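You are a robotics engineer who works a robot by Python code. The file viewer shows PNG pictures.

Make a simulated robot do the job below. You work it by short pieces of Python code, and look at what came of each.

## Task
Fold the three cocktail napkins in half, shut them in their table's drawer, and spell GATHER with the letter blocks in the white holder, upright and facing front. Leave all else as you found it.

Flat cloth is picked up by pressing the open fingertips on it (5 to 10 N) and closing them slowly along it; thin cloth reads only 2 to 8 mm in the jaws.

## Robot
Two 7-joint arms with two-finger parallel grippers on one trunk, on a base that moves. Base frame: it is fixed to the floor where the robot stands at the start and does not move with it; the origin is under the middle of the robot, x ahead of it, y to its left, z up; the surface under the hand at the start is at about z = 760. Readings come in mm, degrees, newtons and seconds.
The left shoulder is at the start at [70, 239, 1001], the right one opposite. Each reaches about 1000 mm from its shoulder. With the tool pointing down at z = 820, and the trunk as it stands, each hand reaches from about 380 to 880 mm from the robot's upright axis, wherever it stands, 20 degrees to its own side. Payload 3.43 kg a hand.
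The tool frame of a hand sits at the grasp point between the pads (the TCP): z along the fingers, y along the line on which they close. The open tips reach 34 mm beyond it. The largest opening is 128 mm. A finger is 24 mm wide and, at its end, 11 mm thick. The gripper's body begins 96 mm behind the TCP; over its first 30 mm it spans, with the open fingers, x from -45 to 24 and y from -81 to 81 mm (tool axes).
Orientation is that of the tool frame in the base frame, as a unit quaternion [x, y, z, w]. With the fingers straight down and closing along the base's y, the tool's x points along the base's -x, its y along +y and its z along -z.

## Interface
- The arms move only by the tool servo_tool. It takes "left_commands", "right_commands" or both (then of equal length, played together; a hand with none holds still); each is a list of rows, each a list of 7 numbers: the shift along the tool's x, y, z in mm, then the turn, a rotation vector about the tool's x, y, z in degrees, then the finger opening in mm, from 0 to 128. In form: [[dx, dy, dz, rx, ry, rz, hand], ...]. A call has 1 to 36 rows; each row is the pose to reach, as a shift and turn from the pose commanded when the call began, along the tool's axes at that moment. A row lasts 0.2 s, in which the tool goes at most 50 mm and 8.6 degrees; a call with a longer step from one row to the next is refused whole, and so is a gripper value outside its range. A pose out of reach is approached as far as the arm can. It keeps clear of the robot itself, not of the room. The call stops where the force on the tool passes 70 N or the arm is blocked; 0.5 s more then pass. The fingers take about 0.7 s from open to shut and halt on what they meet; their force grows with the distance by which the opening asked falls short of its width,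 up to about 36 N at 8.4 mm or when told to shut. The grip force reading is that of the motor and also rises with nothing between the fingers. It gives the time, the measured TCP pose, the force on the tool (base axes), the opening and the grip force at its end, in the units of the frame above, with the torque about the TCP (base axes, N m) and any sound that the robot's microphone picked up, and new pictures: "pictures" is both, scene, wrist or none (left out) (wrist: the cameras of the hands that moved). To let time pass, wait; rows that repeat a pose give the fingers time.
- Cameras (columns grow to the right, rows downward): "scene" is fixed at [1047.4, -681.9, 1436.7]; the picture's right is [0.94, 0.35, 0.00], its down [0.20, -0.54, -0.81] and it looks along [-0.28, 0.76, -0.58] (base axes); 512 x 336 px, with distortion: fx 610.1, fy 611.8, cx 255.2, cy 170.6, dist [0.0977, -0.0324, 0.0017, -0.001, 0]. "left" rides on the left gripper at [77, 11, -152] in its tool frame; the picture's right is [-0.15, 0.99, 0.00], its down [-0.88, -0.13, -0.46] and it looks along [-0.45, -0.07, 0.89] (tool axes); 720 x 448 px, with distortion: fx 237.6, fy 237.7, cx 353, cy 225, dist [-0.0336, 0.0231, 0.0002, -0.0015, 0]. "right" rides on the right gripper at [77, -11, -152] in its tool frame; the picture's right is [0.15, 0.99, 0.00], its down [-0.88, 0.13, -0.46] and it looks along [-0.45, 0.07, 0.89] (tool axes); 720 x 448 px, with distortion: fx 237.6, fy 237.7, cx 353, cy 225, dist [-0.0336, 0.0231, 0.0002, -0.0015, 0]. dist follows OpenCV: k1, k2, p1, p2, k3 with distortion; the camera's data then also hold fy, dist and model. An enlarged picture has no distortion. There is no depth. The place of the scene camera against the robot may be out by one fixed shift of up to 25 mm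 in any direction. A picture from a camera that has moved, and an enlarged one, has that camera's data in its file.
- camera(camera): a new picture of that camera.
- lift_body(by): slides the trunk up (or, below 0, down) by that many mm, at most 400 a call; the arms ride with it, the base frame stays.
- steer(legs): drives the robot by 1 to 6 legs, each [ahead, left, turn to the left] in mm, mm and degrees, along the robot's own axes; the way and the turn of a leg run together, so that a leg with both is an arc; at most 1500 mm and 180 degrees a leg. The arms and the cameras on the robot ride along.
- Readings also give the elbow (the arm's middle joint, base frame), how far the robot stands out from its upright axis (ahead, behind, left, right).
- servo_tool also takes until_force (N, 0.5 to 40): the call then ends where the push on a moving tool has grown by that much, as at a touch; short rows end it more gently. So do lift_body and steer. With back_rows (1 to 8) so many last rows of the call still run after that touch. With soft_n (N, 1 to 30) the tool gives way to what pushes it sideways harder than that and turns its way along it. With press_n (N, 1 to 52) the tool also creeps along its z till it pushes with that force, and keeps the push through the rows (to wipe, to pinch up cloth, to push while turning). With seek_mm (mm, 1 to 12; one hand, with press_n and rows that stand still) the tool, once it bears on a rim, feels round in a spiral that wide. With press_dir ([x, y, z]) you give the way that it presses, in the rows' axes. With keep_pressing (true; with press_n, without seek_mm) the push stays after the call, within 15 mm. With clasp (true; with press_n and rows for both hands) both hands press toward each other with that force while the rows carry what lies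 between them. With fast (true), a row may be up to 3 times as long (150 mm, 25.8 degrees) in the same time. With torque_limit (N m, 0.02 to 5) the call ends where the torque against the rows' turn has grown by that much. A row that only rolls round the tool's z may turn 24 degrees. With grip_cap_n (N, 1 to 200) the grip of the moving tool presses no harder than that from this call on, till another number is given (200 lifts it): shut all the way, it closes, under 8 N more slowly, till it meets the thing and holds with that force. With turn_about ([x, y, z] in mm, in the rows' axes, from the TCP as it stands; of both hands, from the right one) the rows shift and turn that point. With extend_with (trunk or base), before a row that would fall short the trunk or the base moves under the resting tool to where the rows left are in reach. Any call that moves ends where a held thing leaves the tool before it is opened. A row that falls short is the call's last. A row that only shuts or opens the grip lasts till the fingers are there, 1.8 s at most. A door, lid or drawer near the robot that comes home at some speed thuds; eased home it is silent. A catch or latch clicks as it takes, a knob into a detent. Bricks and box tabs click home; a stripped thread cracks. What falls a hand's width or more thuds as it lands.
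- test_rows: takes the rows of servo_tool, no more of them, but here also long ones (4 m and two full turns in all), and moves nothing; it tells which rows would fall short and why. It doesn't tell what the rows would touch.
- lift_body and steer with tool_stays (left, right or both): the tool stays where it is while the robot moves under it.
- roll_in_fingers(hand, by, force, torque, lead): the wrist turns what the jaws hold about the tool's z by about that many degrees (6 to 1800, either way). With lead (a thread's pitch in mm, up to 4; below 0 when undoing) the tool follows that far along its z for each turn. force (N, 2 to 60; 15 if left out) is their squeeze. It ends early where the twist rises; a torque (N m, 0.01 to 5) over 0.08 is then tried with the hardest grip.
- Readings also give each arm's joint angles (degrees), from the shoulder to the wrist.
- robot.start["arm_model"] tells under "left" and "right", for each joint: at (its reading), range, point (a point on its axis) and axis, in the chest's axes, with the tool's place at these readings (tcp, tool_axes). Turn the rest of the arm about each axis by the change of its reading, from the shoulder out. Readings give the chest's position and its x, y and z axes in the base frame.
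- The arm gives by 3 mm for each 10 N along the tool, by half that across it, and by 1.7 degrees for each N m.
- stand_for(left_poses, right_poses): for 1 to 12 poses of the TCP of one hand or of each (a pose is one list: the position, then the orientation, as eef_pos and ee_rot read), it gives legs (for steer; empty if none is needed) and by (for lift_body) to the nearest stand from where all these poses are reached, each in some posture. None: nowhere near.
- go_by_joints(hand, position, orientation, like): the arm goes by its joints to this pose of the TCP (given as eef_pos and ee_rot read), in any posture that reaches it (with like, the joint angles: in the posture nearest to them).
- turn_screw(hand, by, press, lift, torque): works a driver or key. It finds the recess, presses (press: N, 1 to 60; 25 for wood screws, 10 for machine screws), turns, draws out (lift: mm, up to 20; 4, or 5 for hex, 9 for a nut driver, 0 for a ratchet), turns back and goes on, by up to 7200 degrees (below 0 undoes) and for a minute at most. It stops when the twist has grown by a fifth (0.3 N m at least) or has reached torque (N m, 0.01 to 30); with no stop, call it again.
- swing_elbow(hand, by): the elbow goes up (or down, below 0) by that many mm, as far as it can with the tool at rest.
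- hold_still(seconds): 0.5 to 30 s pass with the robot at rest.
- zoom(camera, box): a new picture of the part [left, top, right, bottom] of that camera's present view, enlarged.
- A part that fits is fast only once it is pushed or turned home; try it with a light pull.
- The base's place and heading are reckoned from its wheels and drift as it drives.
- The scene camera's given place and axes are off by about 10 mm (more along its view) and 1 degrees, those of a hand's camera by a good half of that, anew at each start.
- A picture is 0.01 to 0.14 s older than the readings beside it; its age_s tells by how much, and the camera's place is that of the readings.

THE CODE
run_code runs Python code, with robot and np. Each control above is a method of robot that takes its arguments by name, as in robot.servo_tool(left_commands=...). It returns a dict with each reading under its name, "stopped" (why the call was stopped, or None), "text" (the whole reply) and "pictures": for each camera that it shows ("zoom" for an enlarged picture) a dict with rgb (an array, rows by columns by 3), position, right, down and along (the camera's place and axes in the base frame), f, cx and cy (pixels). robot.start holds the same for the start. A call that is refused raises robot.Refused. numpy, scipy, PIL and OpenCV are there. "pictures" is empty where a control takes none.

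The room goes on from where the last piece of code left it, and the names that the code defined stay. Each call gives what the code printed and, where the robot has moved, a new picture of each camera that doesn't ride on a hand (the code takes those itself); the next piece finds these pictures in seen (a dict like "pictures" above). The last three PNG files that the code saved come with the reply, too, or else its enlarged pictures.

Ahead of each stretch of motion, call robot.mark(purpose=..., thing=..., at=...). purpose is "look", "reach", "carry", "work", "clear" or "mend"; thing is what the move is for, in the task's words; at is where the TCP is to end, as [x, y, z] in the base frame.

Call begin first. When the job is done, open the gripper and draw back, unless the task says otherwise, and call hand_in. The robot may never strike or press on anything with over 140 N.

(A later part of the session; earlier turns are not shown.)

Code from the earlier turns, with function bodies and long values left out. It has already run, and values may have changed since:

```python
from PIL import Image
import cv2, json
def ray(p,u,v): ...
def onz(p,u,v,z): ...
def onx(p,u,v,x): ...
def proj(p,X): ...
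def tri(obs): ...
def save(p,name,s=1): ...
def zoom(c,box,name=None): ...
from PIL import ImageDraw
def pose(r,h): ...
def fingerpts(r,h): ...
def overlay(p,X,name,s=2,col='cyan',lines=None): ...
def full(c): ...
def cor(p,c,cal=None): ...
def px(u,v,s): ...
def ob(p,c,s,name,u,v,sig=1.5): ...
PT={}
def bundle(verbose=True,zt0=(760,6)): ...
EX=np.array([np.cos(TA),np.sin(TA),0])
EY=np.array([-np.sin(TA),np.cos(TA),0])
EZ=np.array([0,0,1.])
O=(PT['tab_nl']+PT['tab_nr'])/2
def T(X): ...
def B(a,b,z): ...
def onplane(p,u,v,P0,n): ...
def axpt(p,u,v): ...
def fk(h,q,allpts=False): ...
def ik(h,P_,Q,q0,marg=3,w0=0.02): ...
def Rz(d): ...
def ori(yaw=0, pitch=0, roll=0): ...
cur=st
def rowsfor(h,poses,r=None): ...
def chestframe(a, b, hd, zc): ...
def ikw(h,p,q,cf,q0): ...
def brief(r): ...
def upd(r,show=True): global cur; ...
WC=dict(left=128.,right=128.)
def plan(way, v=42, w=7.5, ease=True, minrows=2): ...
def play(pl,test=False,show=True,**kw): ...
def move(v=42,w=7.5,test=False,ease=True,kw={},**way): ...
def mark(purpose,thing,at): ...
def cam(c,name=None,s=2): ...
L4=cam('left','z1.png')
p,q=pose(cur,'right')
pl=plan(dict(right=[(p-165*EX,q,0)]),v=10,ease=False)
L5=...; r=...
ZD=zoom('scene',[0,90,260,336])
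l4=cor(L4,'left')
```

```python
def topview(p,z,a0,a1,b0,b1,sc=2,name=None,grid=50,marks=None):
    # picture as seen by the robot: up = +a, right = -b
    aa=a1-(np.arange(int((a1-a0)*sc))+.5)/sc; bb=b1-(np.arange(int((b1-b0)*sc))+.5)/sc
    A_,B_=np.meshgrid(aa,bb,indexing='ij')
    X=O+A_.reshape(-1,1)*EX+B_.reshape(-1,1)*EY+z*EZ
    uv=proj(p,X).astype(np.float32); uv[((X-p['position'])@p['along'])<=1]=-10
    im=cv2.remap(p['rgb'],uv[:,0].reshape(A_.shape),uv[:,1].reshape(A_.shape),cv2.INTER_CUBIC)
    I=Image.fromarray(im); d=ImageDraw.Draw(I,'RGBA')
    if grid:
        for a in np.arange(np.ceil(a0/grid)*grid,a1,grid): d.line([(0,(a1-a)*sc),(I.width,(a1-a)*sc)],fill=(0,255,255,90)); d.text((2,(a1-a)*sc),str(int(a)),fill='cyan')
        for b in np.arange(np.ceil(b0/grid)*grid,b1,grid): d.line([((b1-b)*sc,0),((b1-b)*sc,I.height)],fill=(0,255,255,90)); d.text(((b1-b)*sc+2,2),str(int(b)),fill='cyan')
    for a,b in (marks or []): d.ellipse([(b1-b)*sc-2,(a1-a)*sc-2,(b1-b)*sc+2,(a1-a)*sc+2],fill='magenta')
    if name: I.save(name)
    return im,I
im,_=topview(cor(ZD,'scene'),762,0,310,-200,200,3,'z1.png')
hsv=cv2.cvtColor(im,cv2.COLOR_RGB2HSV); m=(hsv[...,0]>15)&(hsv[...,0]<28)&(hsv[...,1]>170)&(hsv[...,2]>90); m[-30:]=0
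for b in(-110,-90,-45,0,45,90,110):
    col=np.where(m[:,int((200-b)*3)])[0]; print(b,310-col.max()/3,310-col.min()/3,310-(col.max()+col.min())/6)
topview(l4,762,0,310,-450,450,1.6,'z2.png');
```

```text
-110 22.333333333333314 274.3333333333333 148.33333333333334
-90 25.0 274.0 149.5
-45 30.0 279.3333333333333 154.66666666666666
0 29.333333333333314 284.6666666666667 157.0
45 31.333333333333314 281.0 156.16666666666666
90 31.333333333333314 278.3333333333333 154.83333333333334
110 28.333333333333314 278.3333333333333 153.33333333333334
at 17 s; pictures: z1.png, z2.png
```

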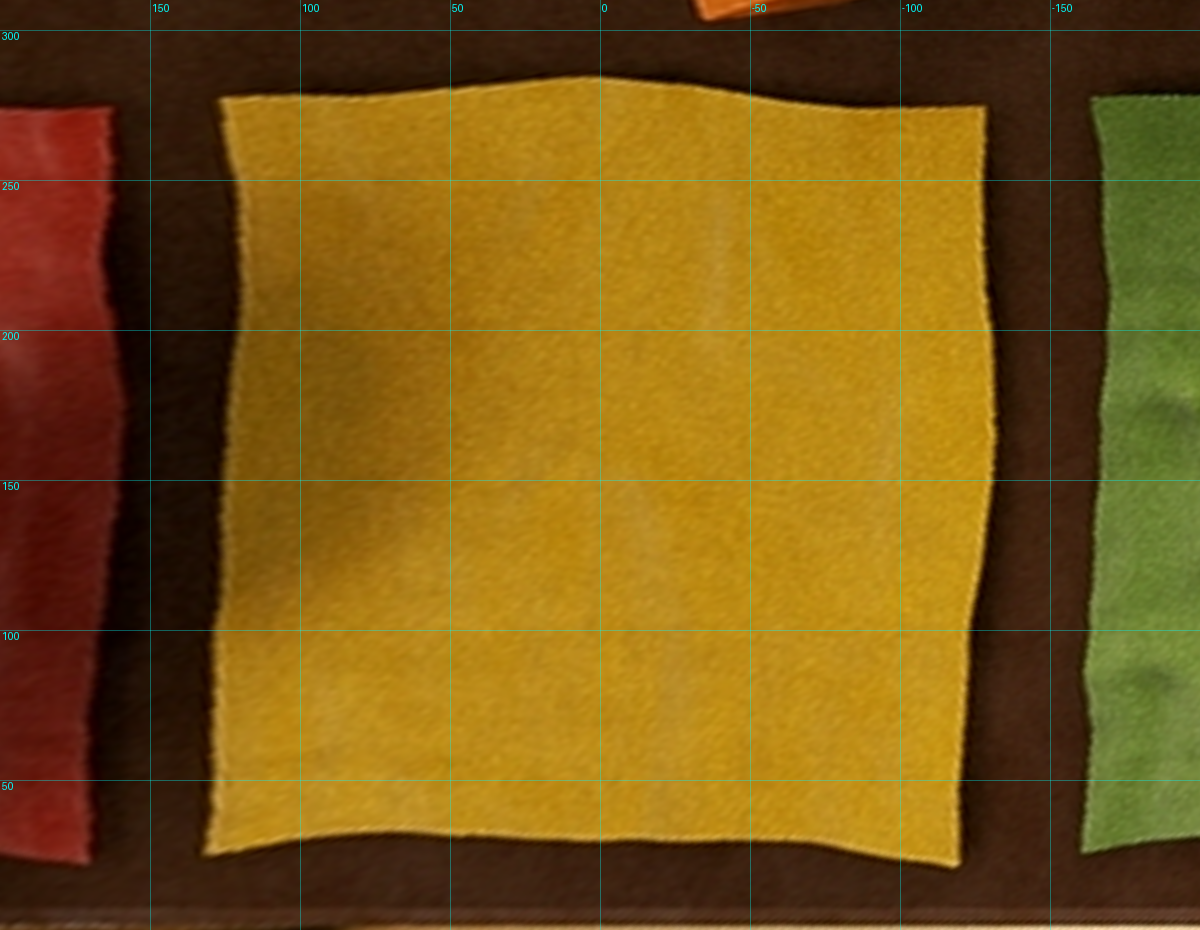

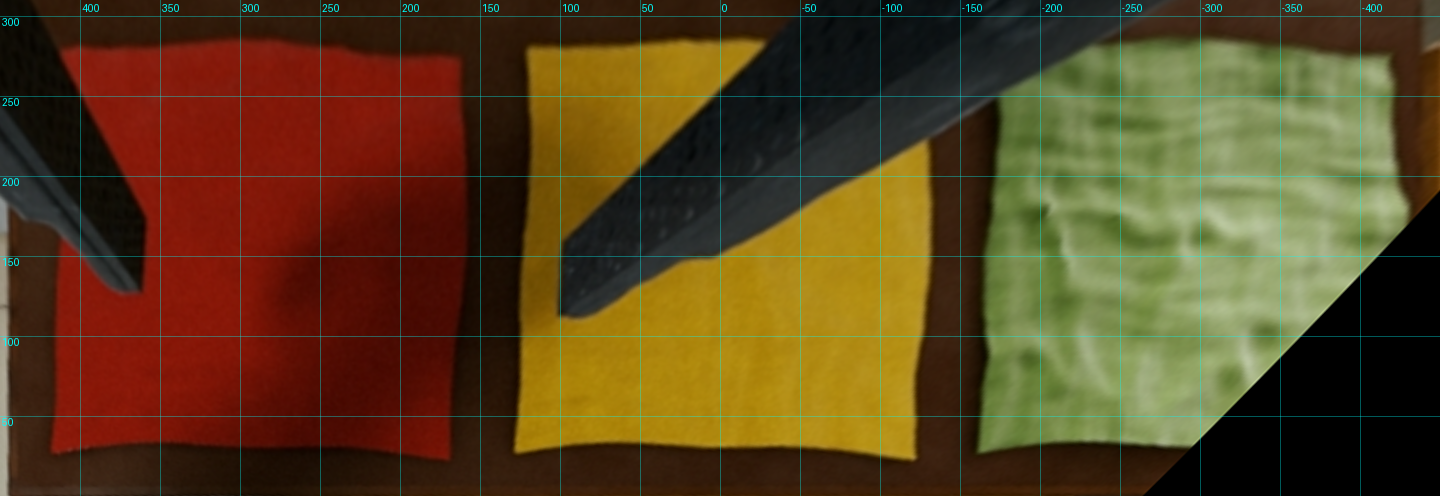

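```python
p,q=pose(cur,'right')
mark('clear','drawer knob',p+[0,0,110])
r=play({'right':[(p+2*EX,q,56)]},show=False)
qL=ori(-90); qR=ori(90); W0=52
PL=(154,90); PR=(150,-92)
mark('reach','yellow napkin',B(*PR,815))
pl_,ql_=pose(cur,'left')
way=dict(right=[(B(-318,-3,790),ori(5,10),W0),(B(-200,-50,850),ori(35,5),W0),(B(90,-92,860),qR,W0),(B(*PR,815),qR,W0)],
         left=[(pl_+[0,-5,0],ori(-8),110),(B(90,210,950),ori(-35),80),(B(148,105,865),qL,W0),(B(*PL,815),qL,W0)])
pl=plan(way); r=play(pl,test=True)
if 'short' not in r['text']:
    r=play(pl); print(cur['right_elbow'],cur['left_elbow'])
    L6=cam('left','z1.png'); R6=cam('right','z2.png')
```

```text
18 rows: every row is in reach
t=22.4 stopped=None
 left: T=[153.4  89.9 816.5] F=[0.6, -0.3, -0.2] w=52.1 g=0.0 q=[82.0, 26.0, -89.0, 67.0, 84.0, -84.0, -46.0]
 right: T=[151.1 -89.6 812.7] F=[-0.2, -1.3, -0.3] w=52.5 g=0.0 q=[84.0, -2.0, -96.0, 44.0, 90.0, -81.0, -47.0] {"left joints allow a turn about the tool's z of": [120.0, -220.0], "right joints allow a turn about the tool's z of": [220.0, -120.0]}
[494.0, -192.0, 1102.0] [465.0, 399.0, 1093.0]
at 22 s; pictures: scene, z1.png, z2.png
```

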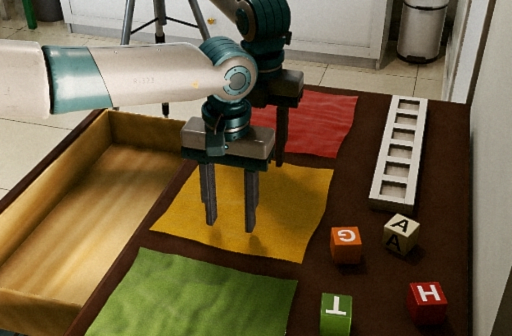

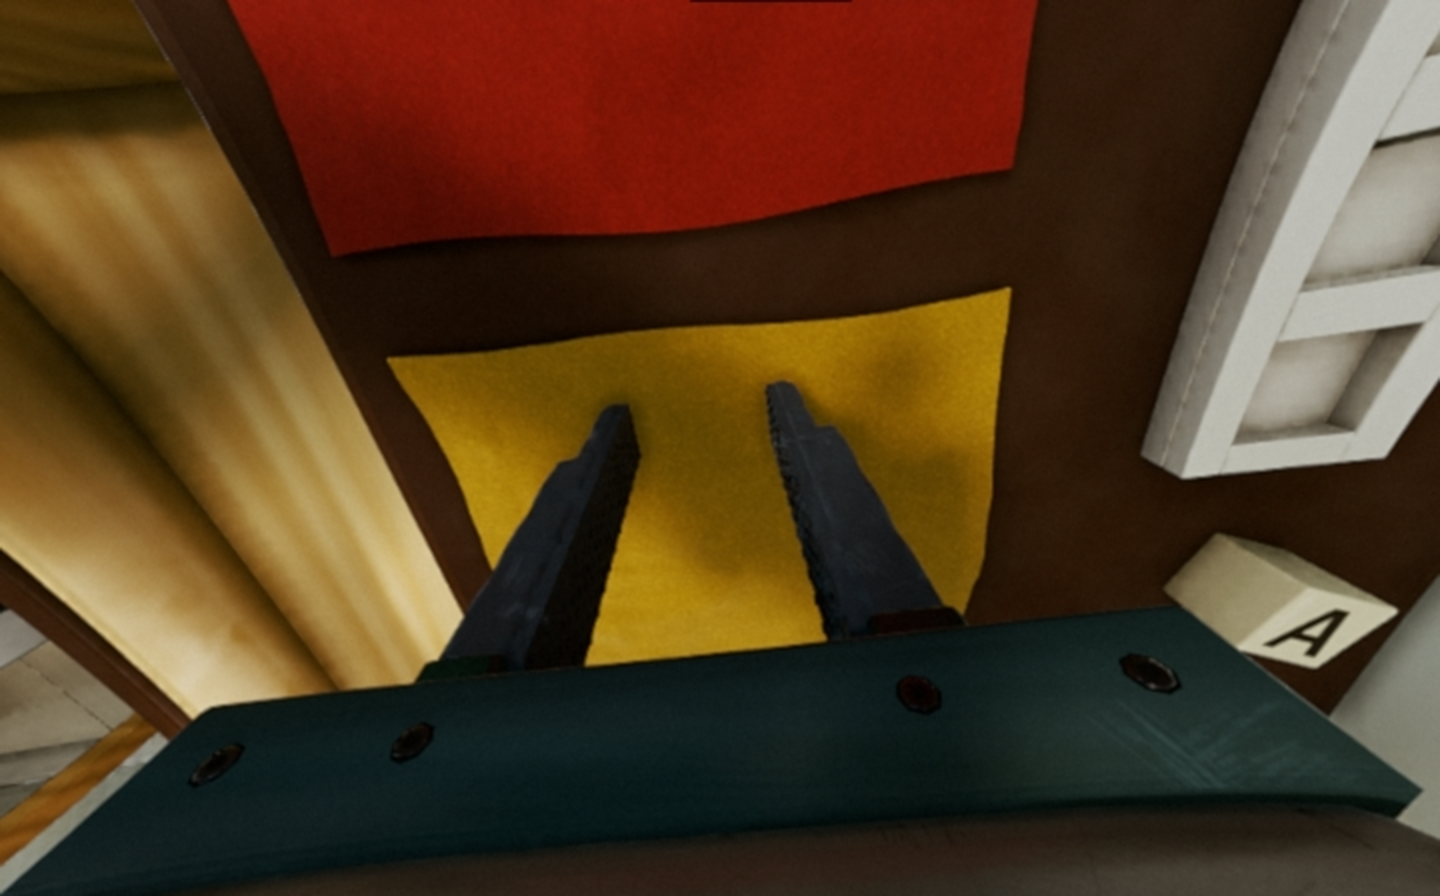

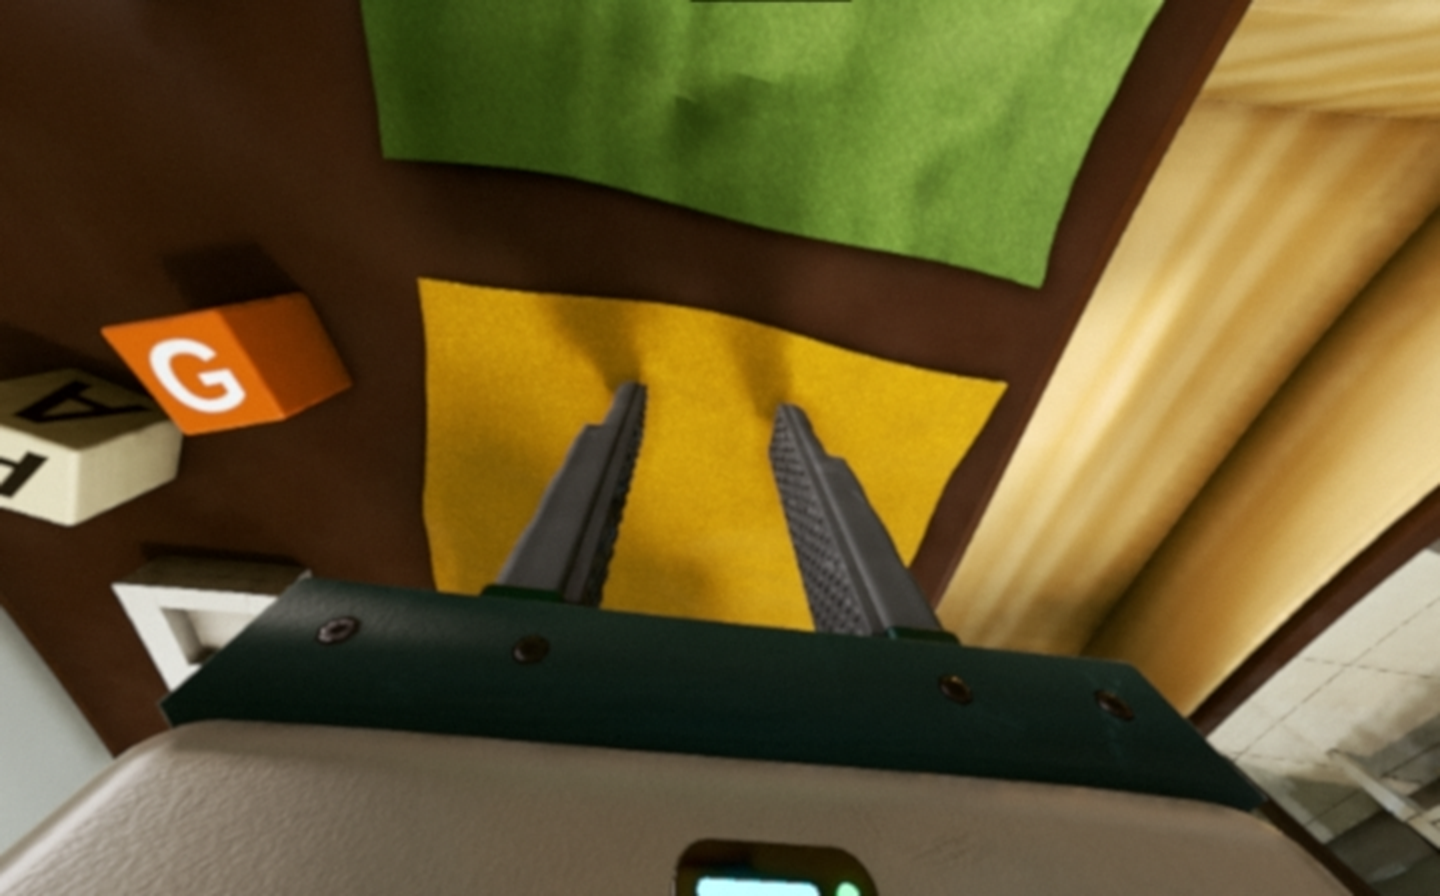

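```python
for n,uv in {'red_nr':(333,256),'red_fr':(1014,168),'yel_nl':(386,357),'yel_fl':(1011,287)}.items(): ob(L6,'left',2,n,*uv)
for n,uv in {'grn_fl':(383,157),'grn_nl':(1043,288),'yel_fr':(418,278),'yel_nr':(1008,382)}.items(): ob(R6,'right',2,n,*uv)
g=bundle()
for n in PT: print(n,T(PT[n]))
def width_at(p,a0,a1,b,hue,z=762):
    im,_=topview(p,z,a0,a1,b-2,b+2,3,grid=0)
    hsv=cv2.cvtColor(im,cv2.COLOR_RGB2HSV); dh=np.abs((hsv[...,0].astype(int)-hue+90)%180-90); m=((dh<7)&(hsv[...,1]>130)&(hsv[...,2]>70)).mean(1)>.5
    col=np.where(m)[0]; return np.round([a1-col.max()/3,a1-col.min()/3,a1-(col.max()+col.min())/6],1)
for b in (110,90,60): print(b,width_at(cor(L6,'left'),12,300,b,24))
for b in (-110,-92,-60): print(b,width_at(cor(R6,'right'),12,295,b,24))
```

```text
big right grn_nl [-2.2 -0.6]
cost 30.023956743757978 224
{'scene': [6.39, 7.99, 36.03, 0.08, 0.22, 0.66], 'left': [1.79, -2.17, 14.52, 0.45, -0.0, -0.04], 'right': [-4.09, -2.94, 4.75, 0.13, 0.59, 0.2]} [ 563.2 -513.5    3.5  452.3  759.3]
grn_fl [ 278.3 -166.9  765.6]
grn_nl [  26.  -160.7  762. ]
grn_nr [  22.7 -411.4  762.4]
knob [-11.5  -0.2 686.5]
red_fl [278.2 415.4 762.7]
red_fr [274.4 162.  762.7]
red_nl [ 26.2 418.  762.7]
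red_nr [ 22.5 169.2 761.6]
tab_nl [ -0.5 446.2 758.4]
tab_nr [  -1.  -445.4  758.9]
yel_fl [277.9 121.5 765.1]
yel_fr [ 274.2 -126.5  760.3]
yel_nl [ 26.1 129.2 762.8]
yel_nr [  22.1 -120.6  762.5]
110 [ 28.  280.3 154.2]
90 [ 31.  280.3 155.7]
60 [ 32.3 281.3 156.8]
-110 [ 22.  273.7 147.8]
-92 [ 24.7 274.7 149.7]
-60 [ 29.3 277.7 153.5]
at 22 s; pictures: none, as the robot has not moved
```

```python
def hold(hs,ws): return {h:[(*pose(cur,h),w) for w in ws] for h in hs}
BOTH=('left','right')
PL=(155,90); PR=(150,-92)
mark('reach','yellow napkin',B(*PR,795))
r=move(left=[(B(*PL,801),qL,W0)],right=[(B(*PR,801),qR,W0)],v=10)
r=play(hold(BOTH,[W0]*6),press_n=7)
print(r['text'])
```

```text
t=23.6 stopped=None
 left: T=[154.4  89.6 801. ] F=[0.3, -1.0, 0.4] w=52.1 g=0.1 q=[80.0, 26.0, -89.0, 66.0, 83.0, -83.0, -46.0]
 right: T=[150.8 -92.6 800.8] F=[0.4, 0.1, 0.0] w=52.5 g=0.0 q=[83.0, -2.0, -96.0, 44.0, 90.0, -81.0, -48.0] {"left joints allow a turn about the tool's z of": [120.0, -220.0], "right joints allow a turn about the tool's z of": [220.0, -120.0]}
t=25.4 stopped=None
 left: T=[155.   89.4 795.6] F=[1.5, -1.0, 7.3] w=51.8 g=0.1 q=[80.0, 25.0, -89.0, 65.0, 83.0, -83.0, -47.0]
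 right: T=[150.4 -91.8 795.1] F=[-1.0, -0.8, 7.0] w=51.8 g=0.1 q=[82.0, -2.0, -96.0, 42.0, 89.0, -80.0, -48.0] {'left_mean force': [1.27, -1.16, 4.33], 'right_mean force': [0.1, -0.43, 4.53], "left joints allow a turn about the tool's z of": [120.0, -220.0], "right joints allow a turn about the tool's z of": [220.0, -120.0]}
time_s: 25.4
left_eef_pos: [746.7, 205.8, 795.6]
left_ee_rot: [0.688, 0.726, 0.002, 0.001]
left_ft_force: [1.5, -1.0, 7.3]
left_mean force: [1.27, -1.16, 4.33]
left_ft_torque: [0.28, 0.09, -0.01]
left_width: 51.8
left_gripper_force: 0.1
left_joint angles: [79.8, 25.4, -89.2, 64.8, 82.8, -82.7, -47.0]
left_elbow: [465.0, 393.0, 1080.0]
right_eef_pos: [752.8, 24.6, 795.1]
right_ee_rot: [0.728, -0.685, 0.0, 0.001]
right_ft_force: [-1.0, -0.8, 7.0]
right_mean force: [0.1, -0.43, 4.53]
right_ft_torque: [0.01, 0.09, 0.02]
right_width: 51.8
right_gripper_force: 0.1
right_joint angles: [82.4, -2.5, -96.2, 42.3, 89.1, -80.4, -48.2]
right_elbow: [492.0, -189.0, 1091.0]
left joints allow a turn about the tool's z of: [120.0, -220.0]
right joints allow a turn about the tool's z of: [220.0, -120.0]
trunk travel left (down, up): [-631.0, 309.0]
robot x, y, heading: [-0.4, -0.4, -0.0]
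stands out: [820.0, 300.0, 470.0, 300.0]
chest position: [4.5, 0.9, 1150.1]
chest axes: [[1.0, 0.0, -0.0038], [0.0, 1.0, -0.0007], [0.0038, 0.0007, 1.0]]
at 25 s; pictures: scene
```

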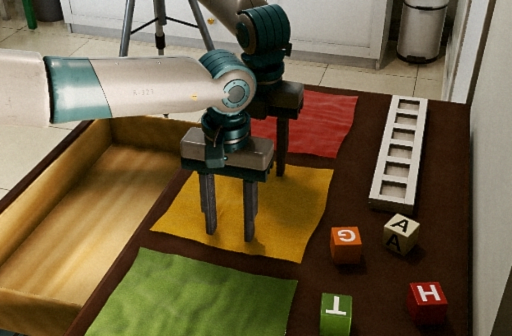

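```python
mark('work','yellow napkin',cur['right_eef_pos'])
r=play(hold(BOTH,[47,42,37,32,27,22,17,12,6,0,0,0]),press_n=7)
L7=cam('left','z1.png'); R7=cam('right','z2.png'); ZY=zoom('scene',[140,130,350,280]); save(ZY,'z3.png',2)
```

```text
t=28.1 stopped=None
 left: T=[155.4  89.2 795.6] F=[-0.3, -1.3, 6.9] w=2.0 g=30.0 q=[80.0, 25.0, -89.0, 65.0, 83.0, -83.0, -48.0]
 right: T=[150.2 -91.5 795.1] F=[1.0, -0.3, 7.2] w=2.0 g=33.7 q=[82.0, -2.0, -96.0, 43.0, 89.0, -80.0, -48.0] {'left_mean force': [-0.87, -0.95, 6.96], 'right_mean force': [0.34, -0.26, 6.92], "left joints allow a turn about the tool's z of": [120.0, -220.0], "right joints allow a turn about the tool's z of": [220.0, -120.0]}
at 28 s; pictures: scene, z1.png, z2.png, z3.png
```

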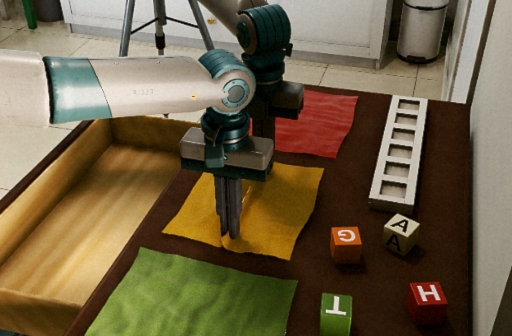

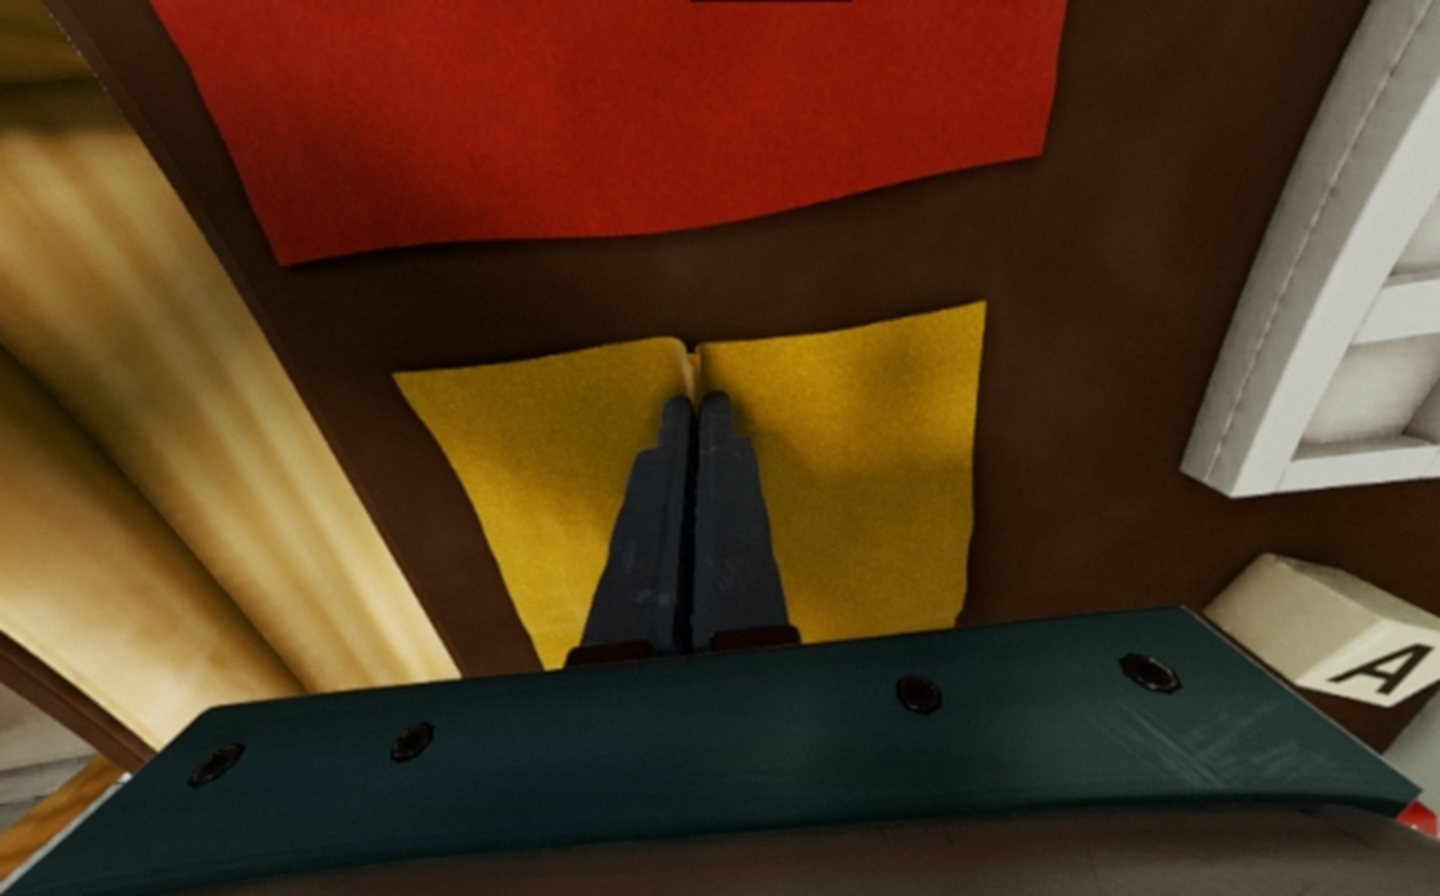

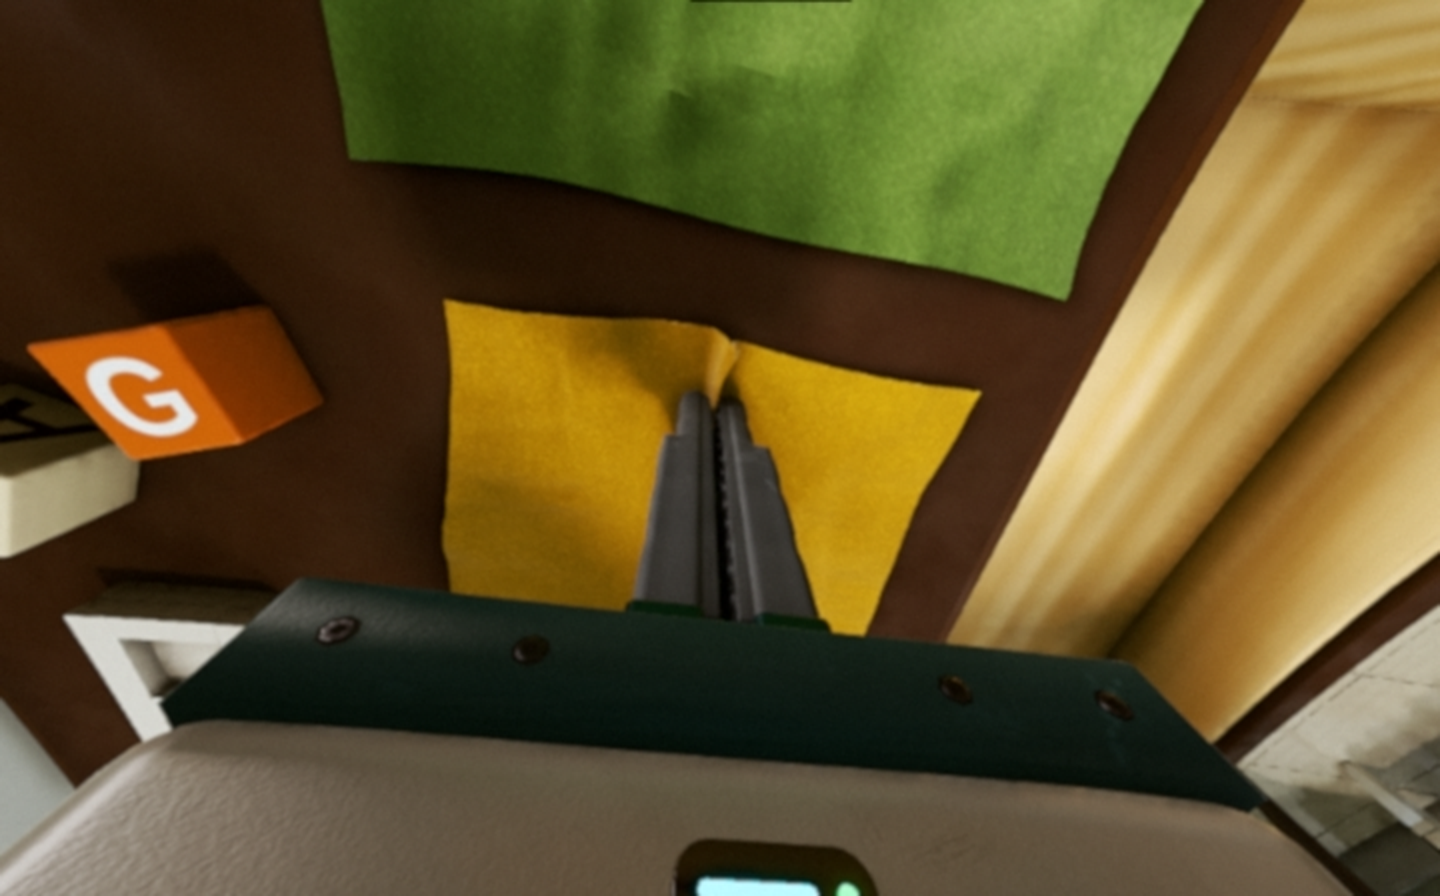

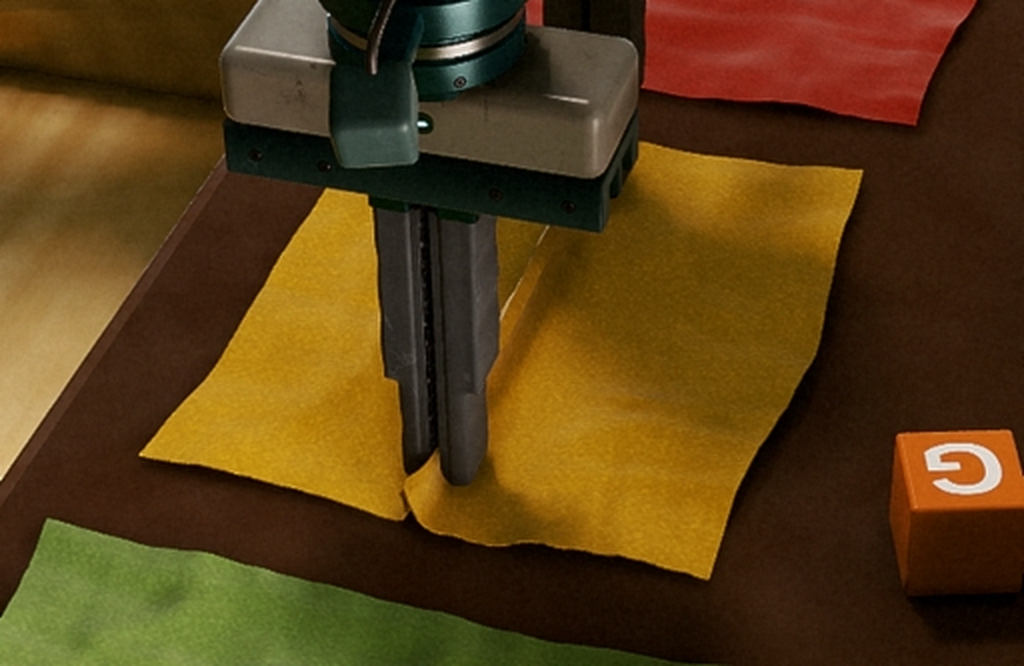

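```python
print('L',[T(onz(cor(L7,'left'),*px(u,v,2),762)) for u,v in[(392,373),(986,300)]],'R',[T(onz(cor(R7,'right'),*px(u,v,2),762)) for u,v in[(982,392),(444,299)]])
mark('work','yellow napkin',B(150,-92,935))
r=move(left=[(B(155,90,935),qL,0)],right=[(B(150,-92,935),qR,0)],v=16)
L8=cam('left','z1.png'); R8=cam('right','z2.png'); ZY=zoom('scene',[140,80,350,280]); save(ZY,'z3.png',2)
```

```text
L [array([ 42.7, 127.5, 762. ]), array([261.5, 119.8, 762. ])] R [array([  43., -121.,  762.]), array([ 254.7, -126.2,  762. ])]
t=30.7 stopped=None
 left: T=[154.8  89.7 931. ] F=[0.7, -3.4, 0.2] w=2.0 g=30.4 q=[90.0, 27.0, -86.0, 68.0, 88.0, -94.0, -45.0]
 right: T=[150.8 -93.  931. ] F=[-0.1, 2.0, -0.7] w=2.0 g=34.0 q=[93.0, 0.0, -92.0, 48.0, 94.0, -90.0, -46.0] {"left joints allow a turn about the tool's z of": [120.0, -220.0], "right joints allow a turn about the tool's z of": [220.0, -120.0]}
at 31 s; pictures: scene, z1.png, z2.png, z3.png
```

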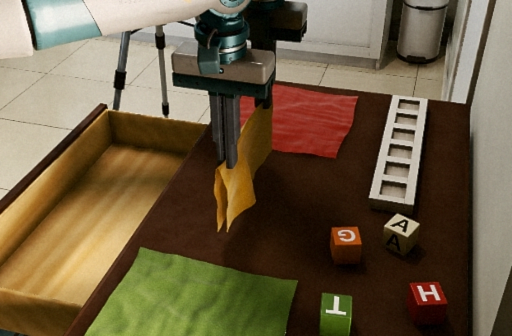

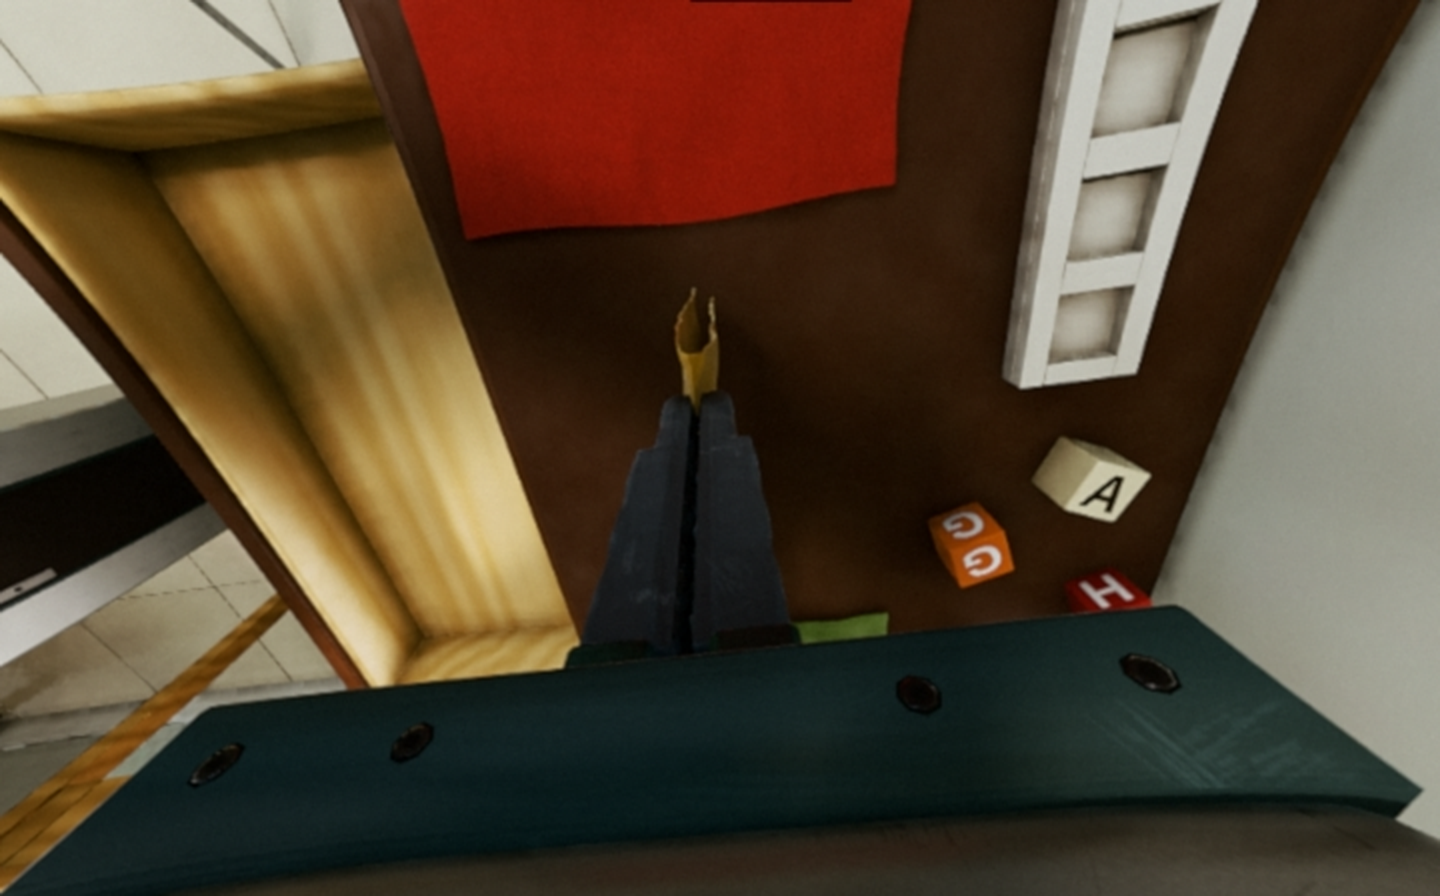

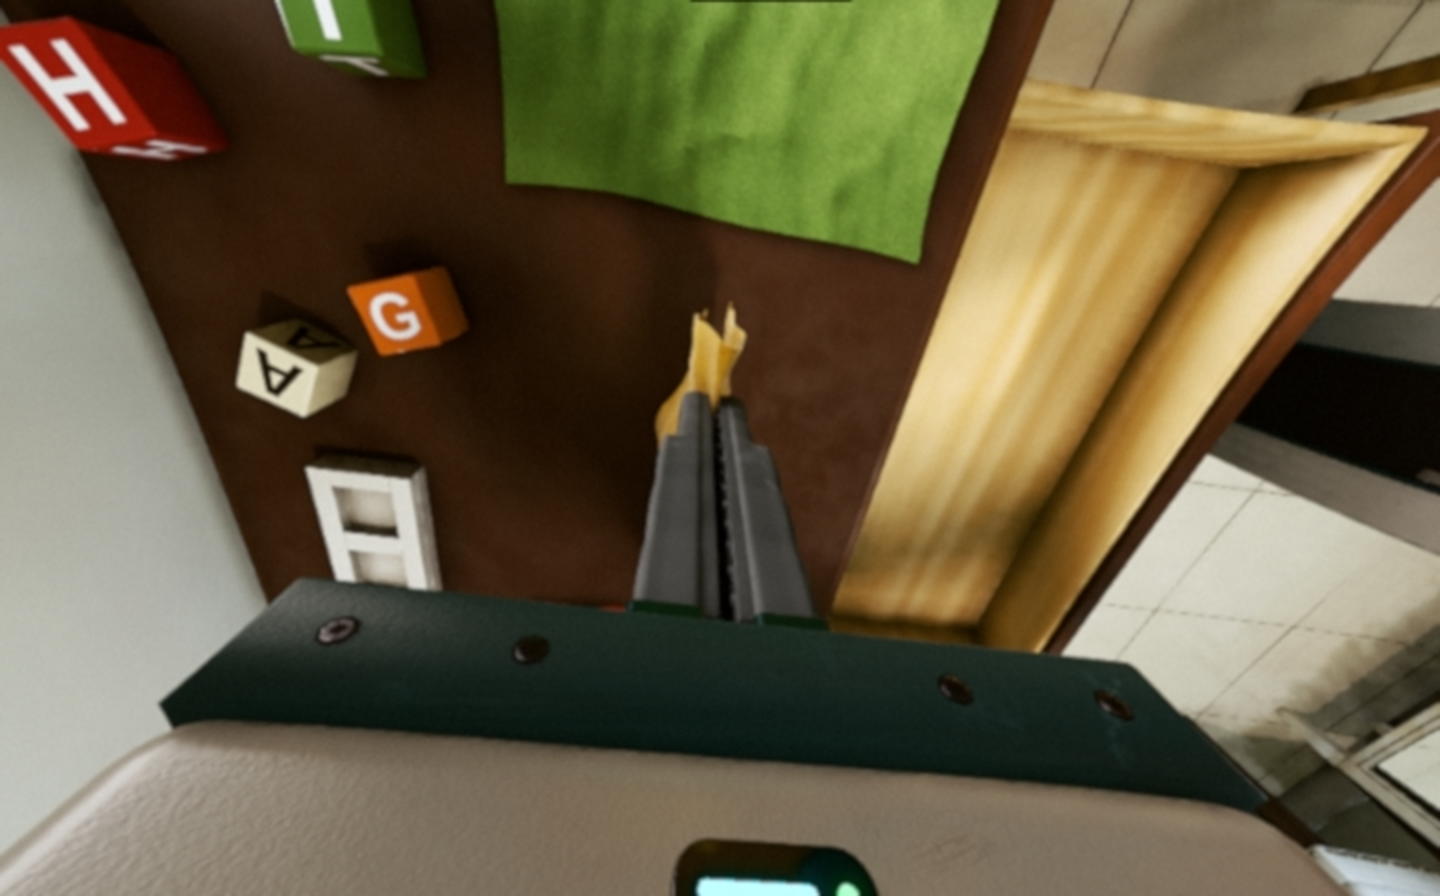

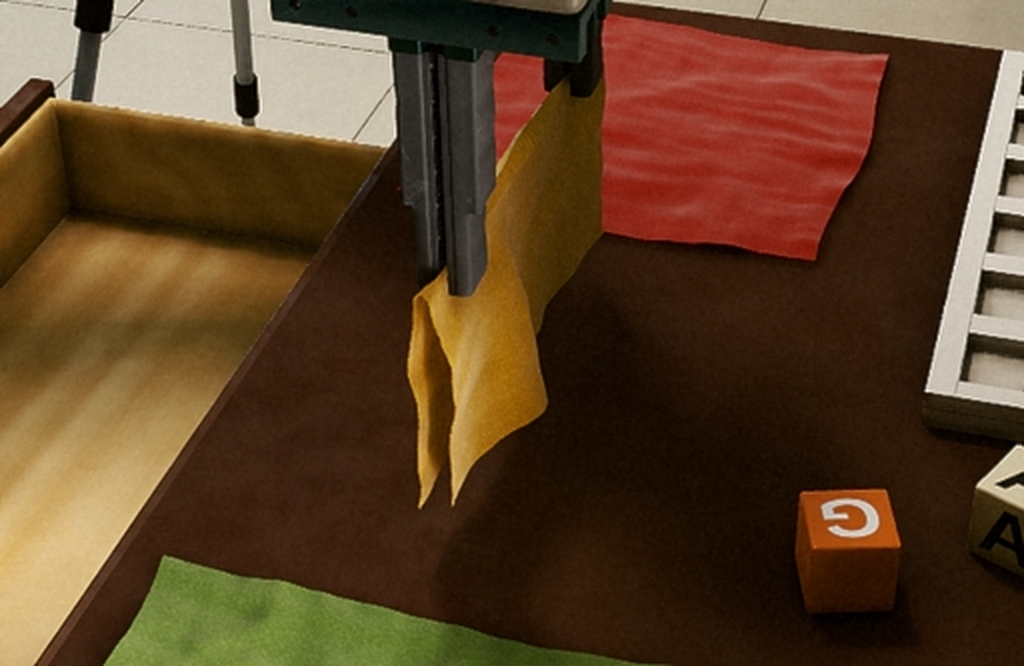

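```python
zy=cor(ZY,'scene'); print([T(onplane(zy,*px(u,v,2),B(0,-123,0),EY)) for u,v in[(420,509),(453,506),(417,297)]])
def two(path,bl,br,w=0,pitch=None):
    pitch=pitch or [0]*len(path)
    ww=w if isinstance(w,list) else [w]*len(path)
    return dict(left=[(B(a,bl,z),ori(-90,pt),x) for (a,z),pt,x in zip(path,pitch,ww)],right=[(B(a,br,z),ori(90,pt),x) for (a,z),pt,x in zip(path,pitch,ww)])
path=[(20,931),(-35,905),(-85,795),(-150,737),(-198,701),(-213,691)]
mark('carry','yellow napkin',B(-213,-91,691))
pl=plan(two(path,90,-91.3),v=20); r=play(pl,test=True)
if 'short' not in r['text']:
    r=play(pl); print(cur['right_elbow'],cur['left_elbow'])
    L9=cam('left','z1.png'); R9=cam('right','z2.png'); ZY=zoom('scene',[0,150,210,330]); save(ZY,'z3.png',2)
```

```text
[array([ 140.6, -123. ,  786.3]), array([ 156.9, -123. ,  792. ]), array([ 144.7, -123. ,  906.8])]
26 rows: every row is in reach
t=37.1 stopped=None
 left: T=[-212.8   90.5  690.7] F=[0.3, -3.1, 0.2] w=2.0 g=30.7 q=[62.0, 44.0, -99.0, 132.0, 55.0, -83.0, 5.0]
 right: T=[-213.4  -92.   690.4] F=[0.7, 1.2, 0.2] w=2.0 g=33.8 q=[72.0, 14.0, -109.0, 118.0, 63.0, -79.0, 16.0] {"left joints allow a turn about the tool's z of": [200.0, -190.0], "right joints allow a turn about the tool's z of": [180.0, -210.0]}
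[468.0, -316.0, 1009.0] [356.0, 517.0, 990.0]
at 37 s; pictures: scene, z1.png, z2.png, z3.png
```

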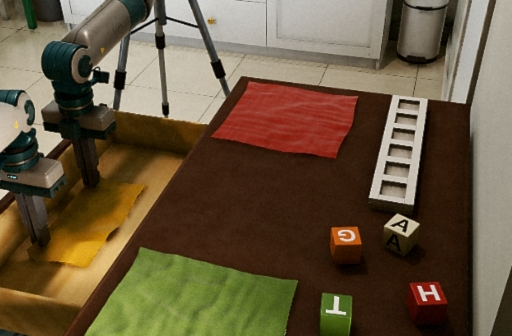

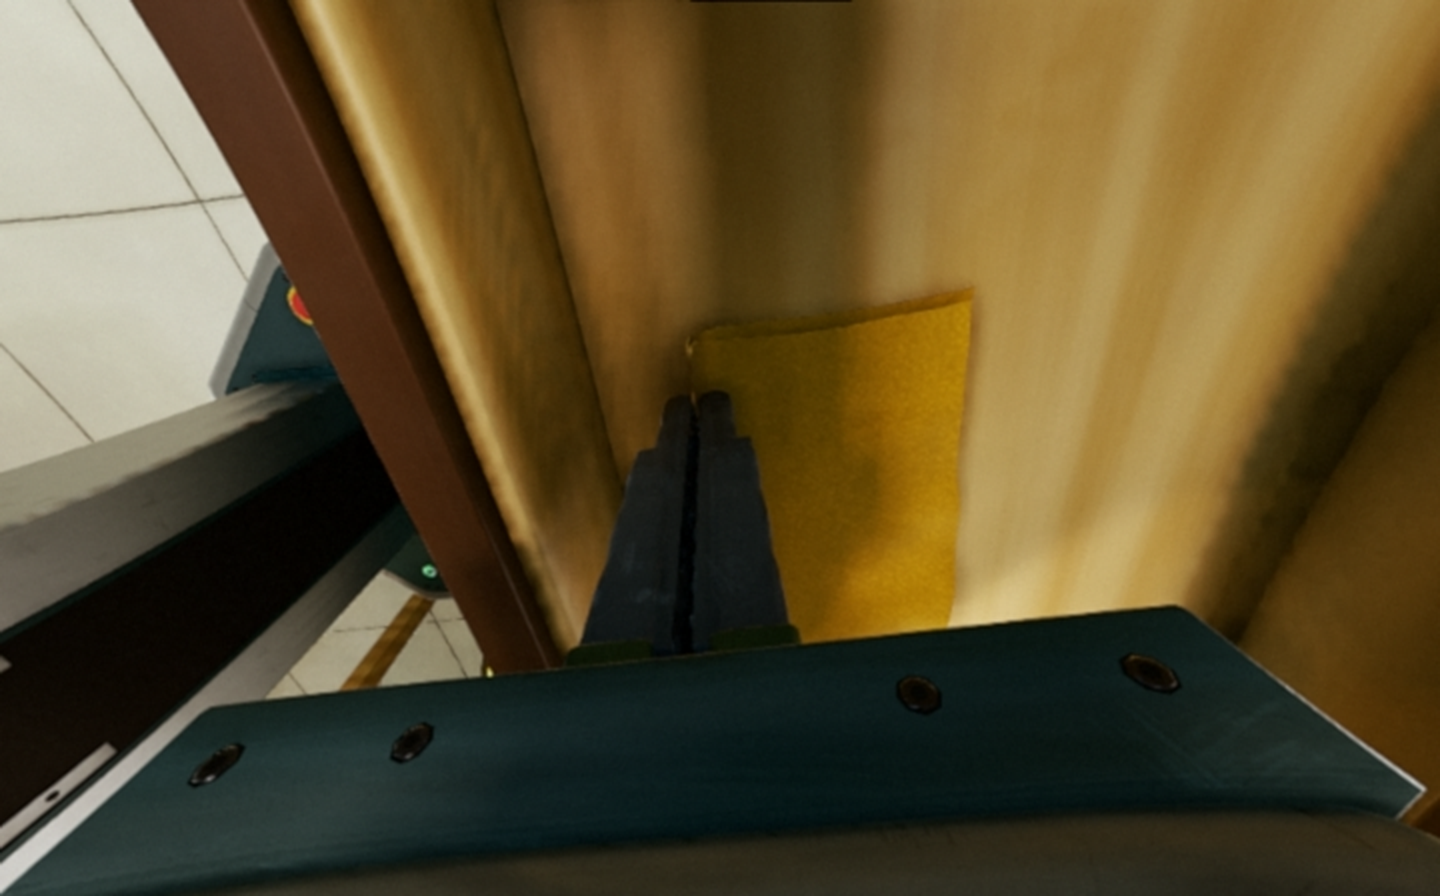

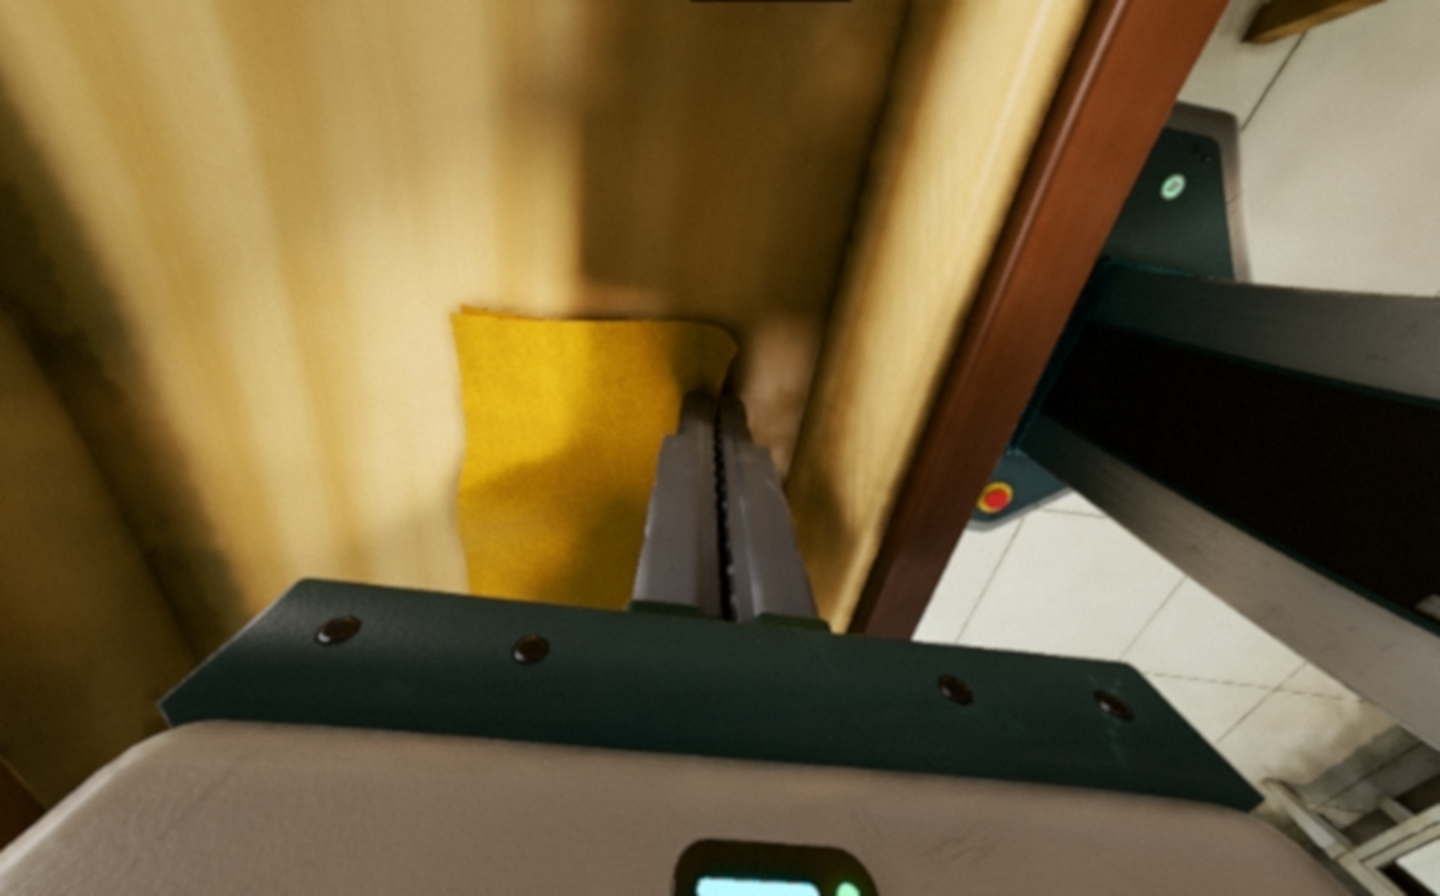

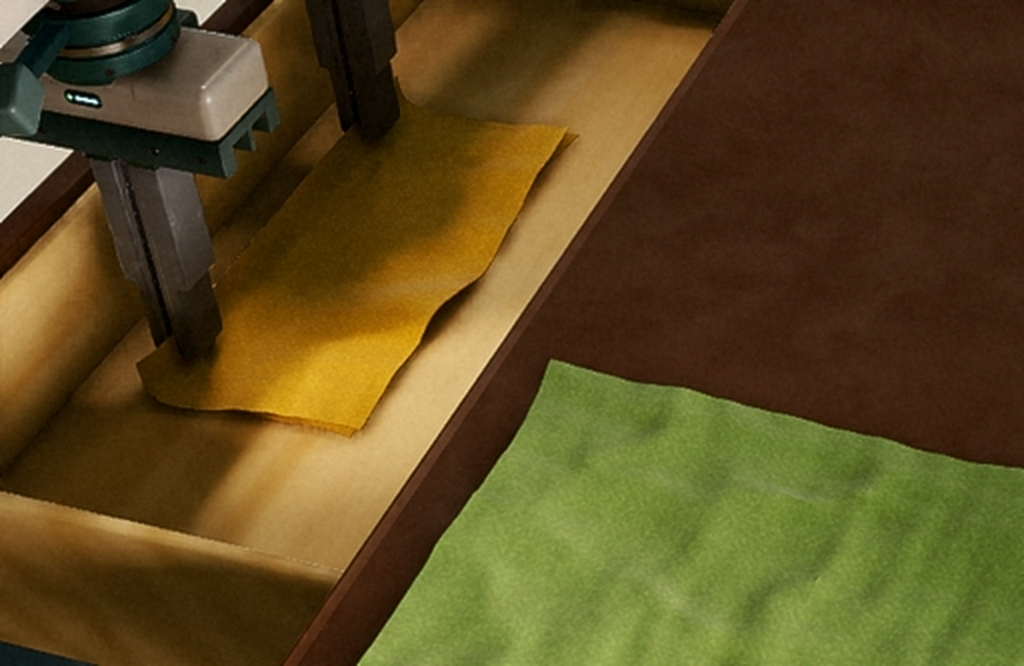

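```python
mark('clear','yellow napkin',B(-170,-91,830))
r=play(hold(BOTH,[18]),show=False)
r=move(**two([(-215,715),(-210,775),(-165,840)],90,-91.3,w=[18,18,W0]),v=25)
L10=cam('left','z1.png'); R10=cam('right','z2.png'); ZY=zoom('scene',[0,150,210,330]); save(ZY,'z3.png',2)
```

```text
t=40.4 stopped=None
 left: T=[-164.6   89.2  839.1] F=[-0.1, -0.6, -0.5] w=51.5 g=0.0 q=[78.0, 46.0, -89.0, 135.0, 78.0, -90.0, 2.0]
 right: T=[-165.7  -91.1  840.3] F=[0.0, -0.2, -1.3] w=51.8 g=0.0 q=[85.0, 16.0, -97.0, 120.0, 81.0, -85.0, 12.0] {"left joints allow a turn about the tool's z of": [170.0, -170.0], "right joints allow a turn about the tool's z of": [170.0, -180.0]}
at 40 s; pictures: scene, z1.png, z2.png, z3.png
```

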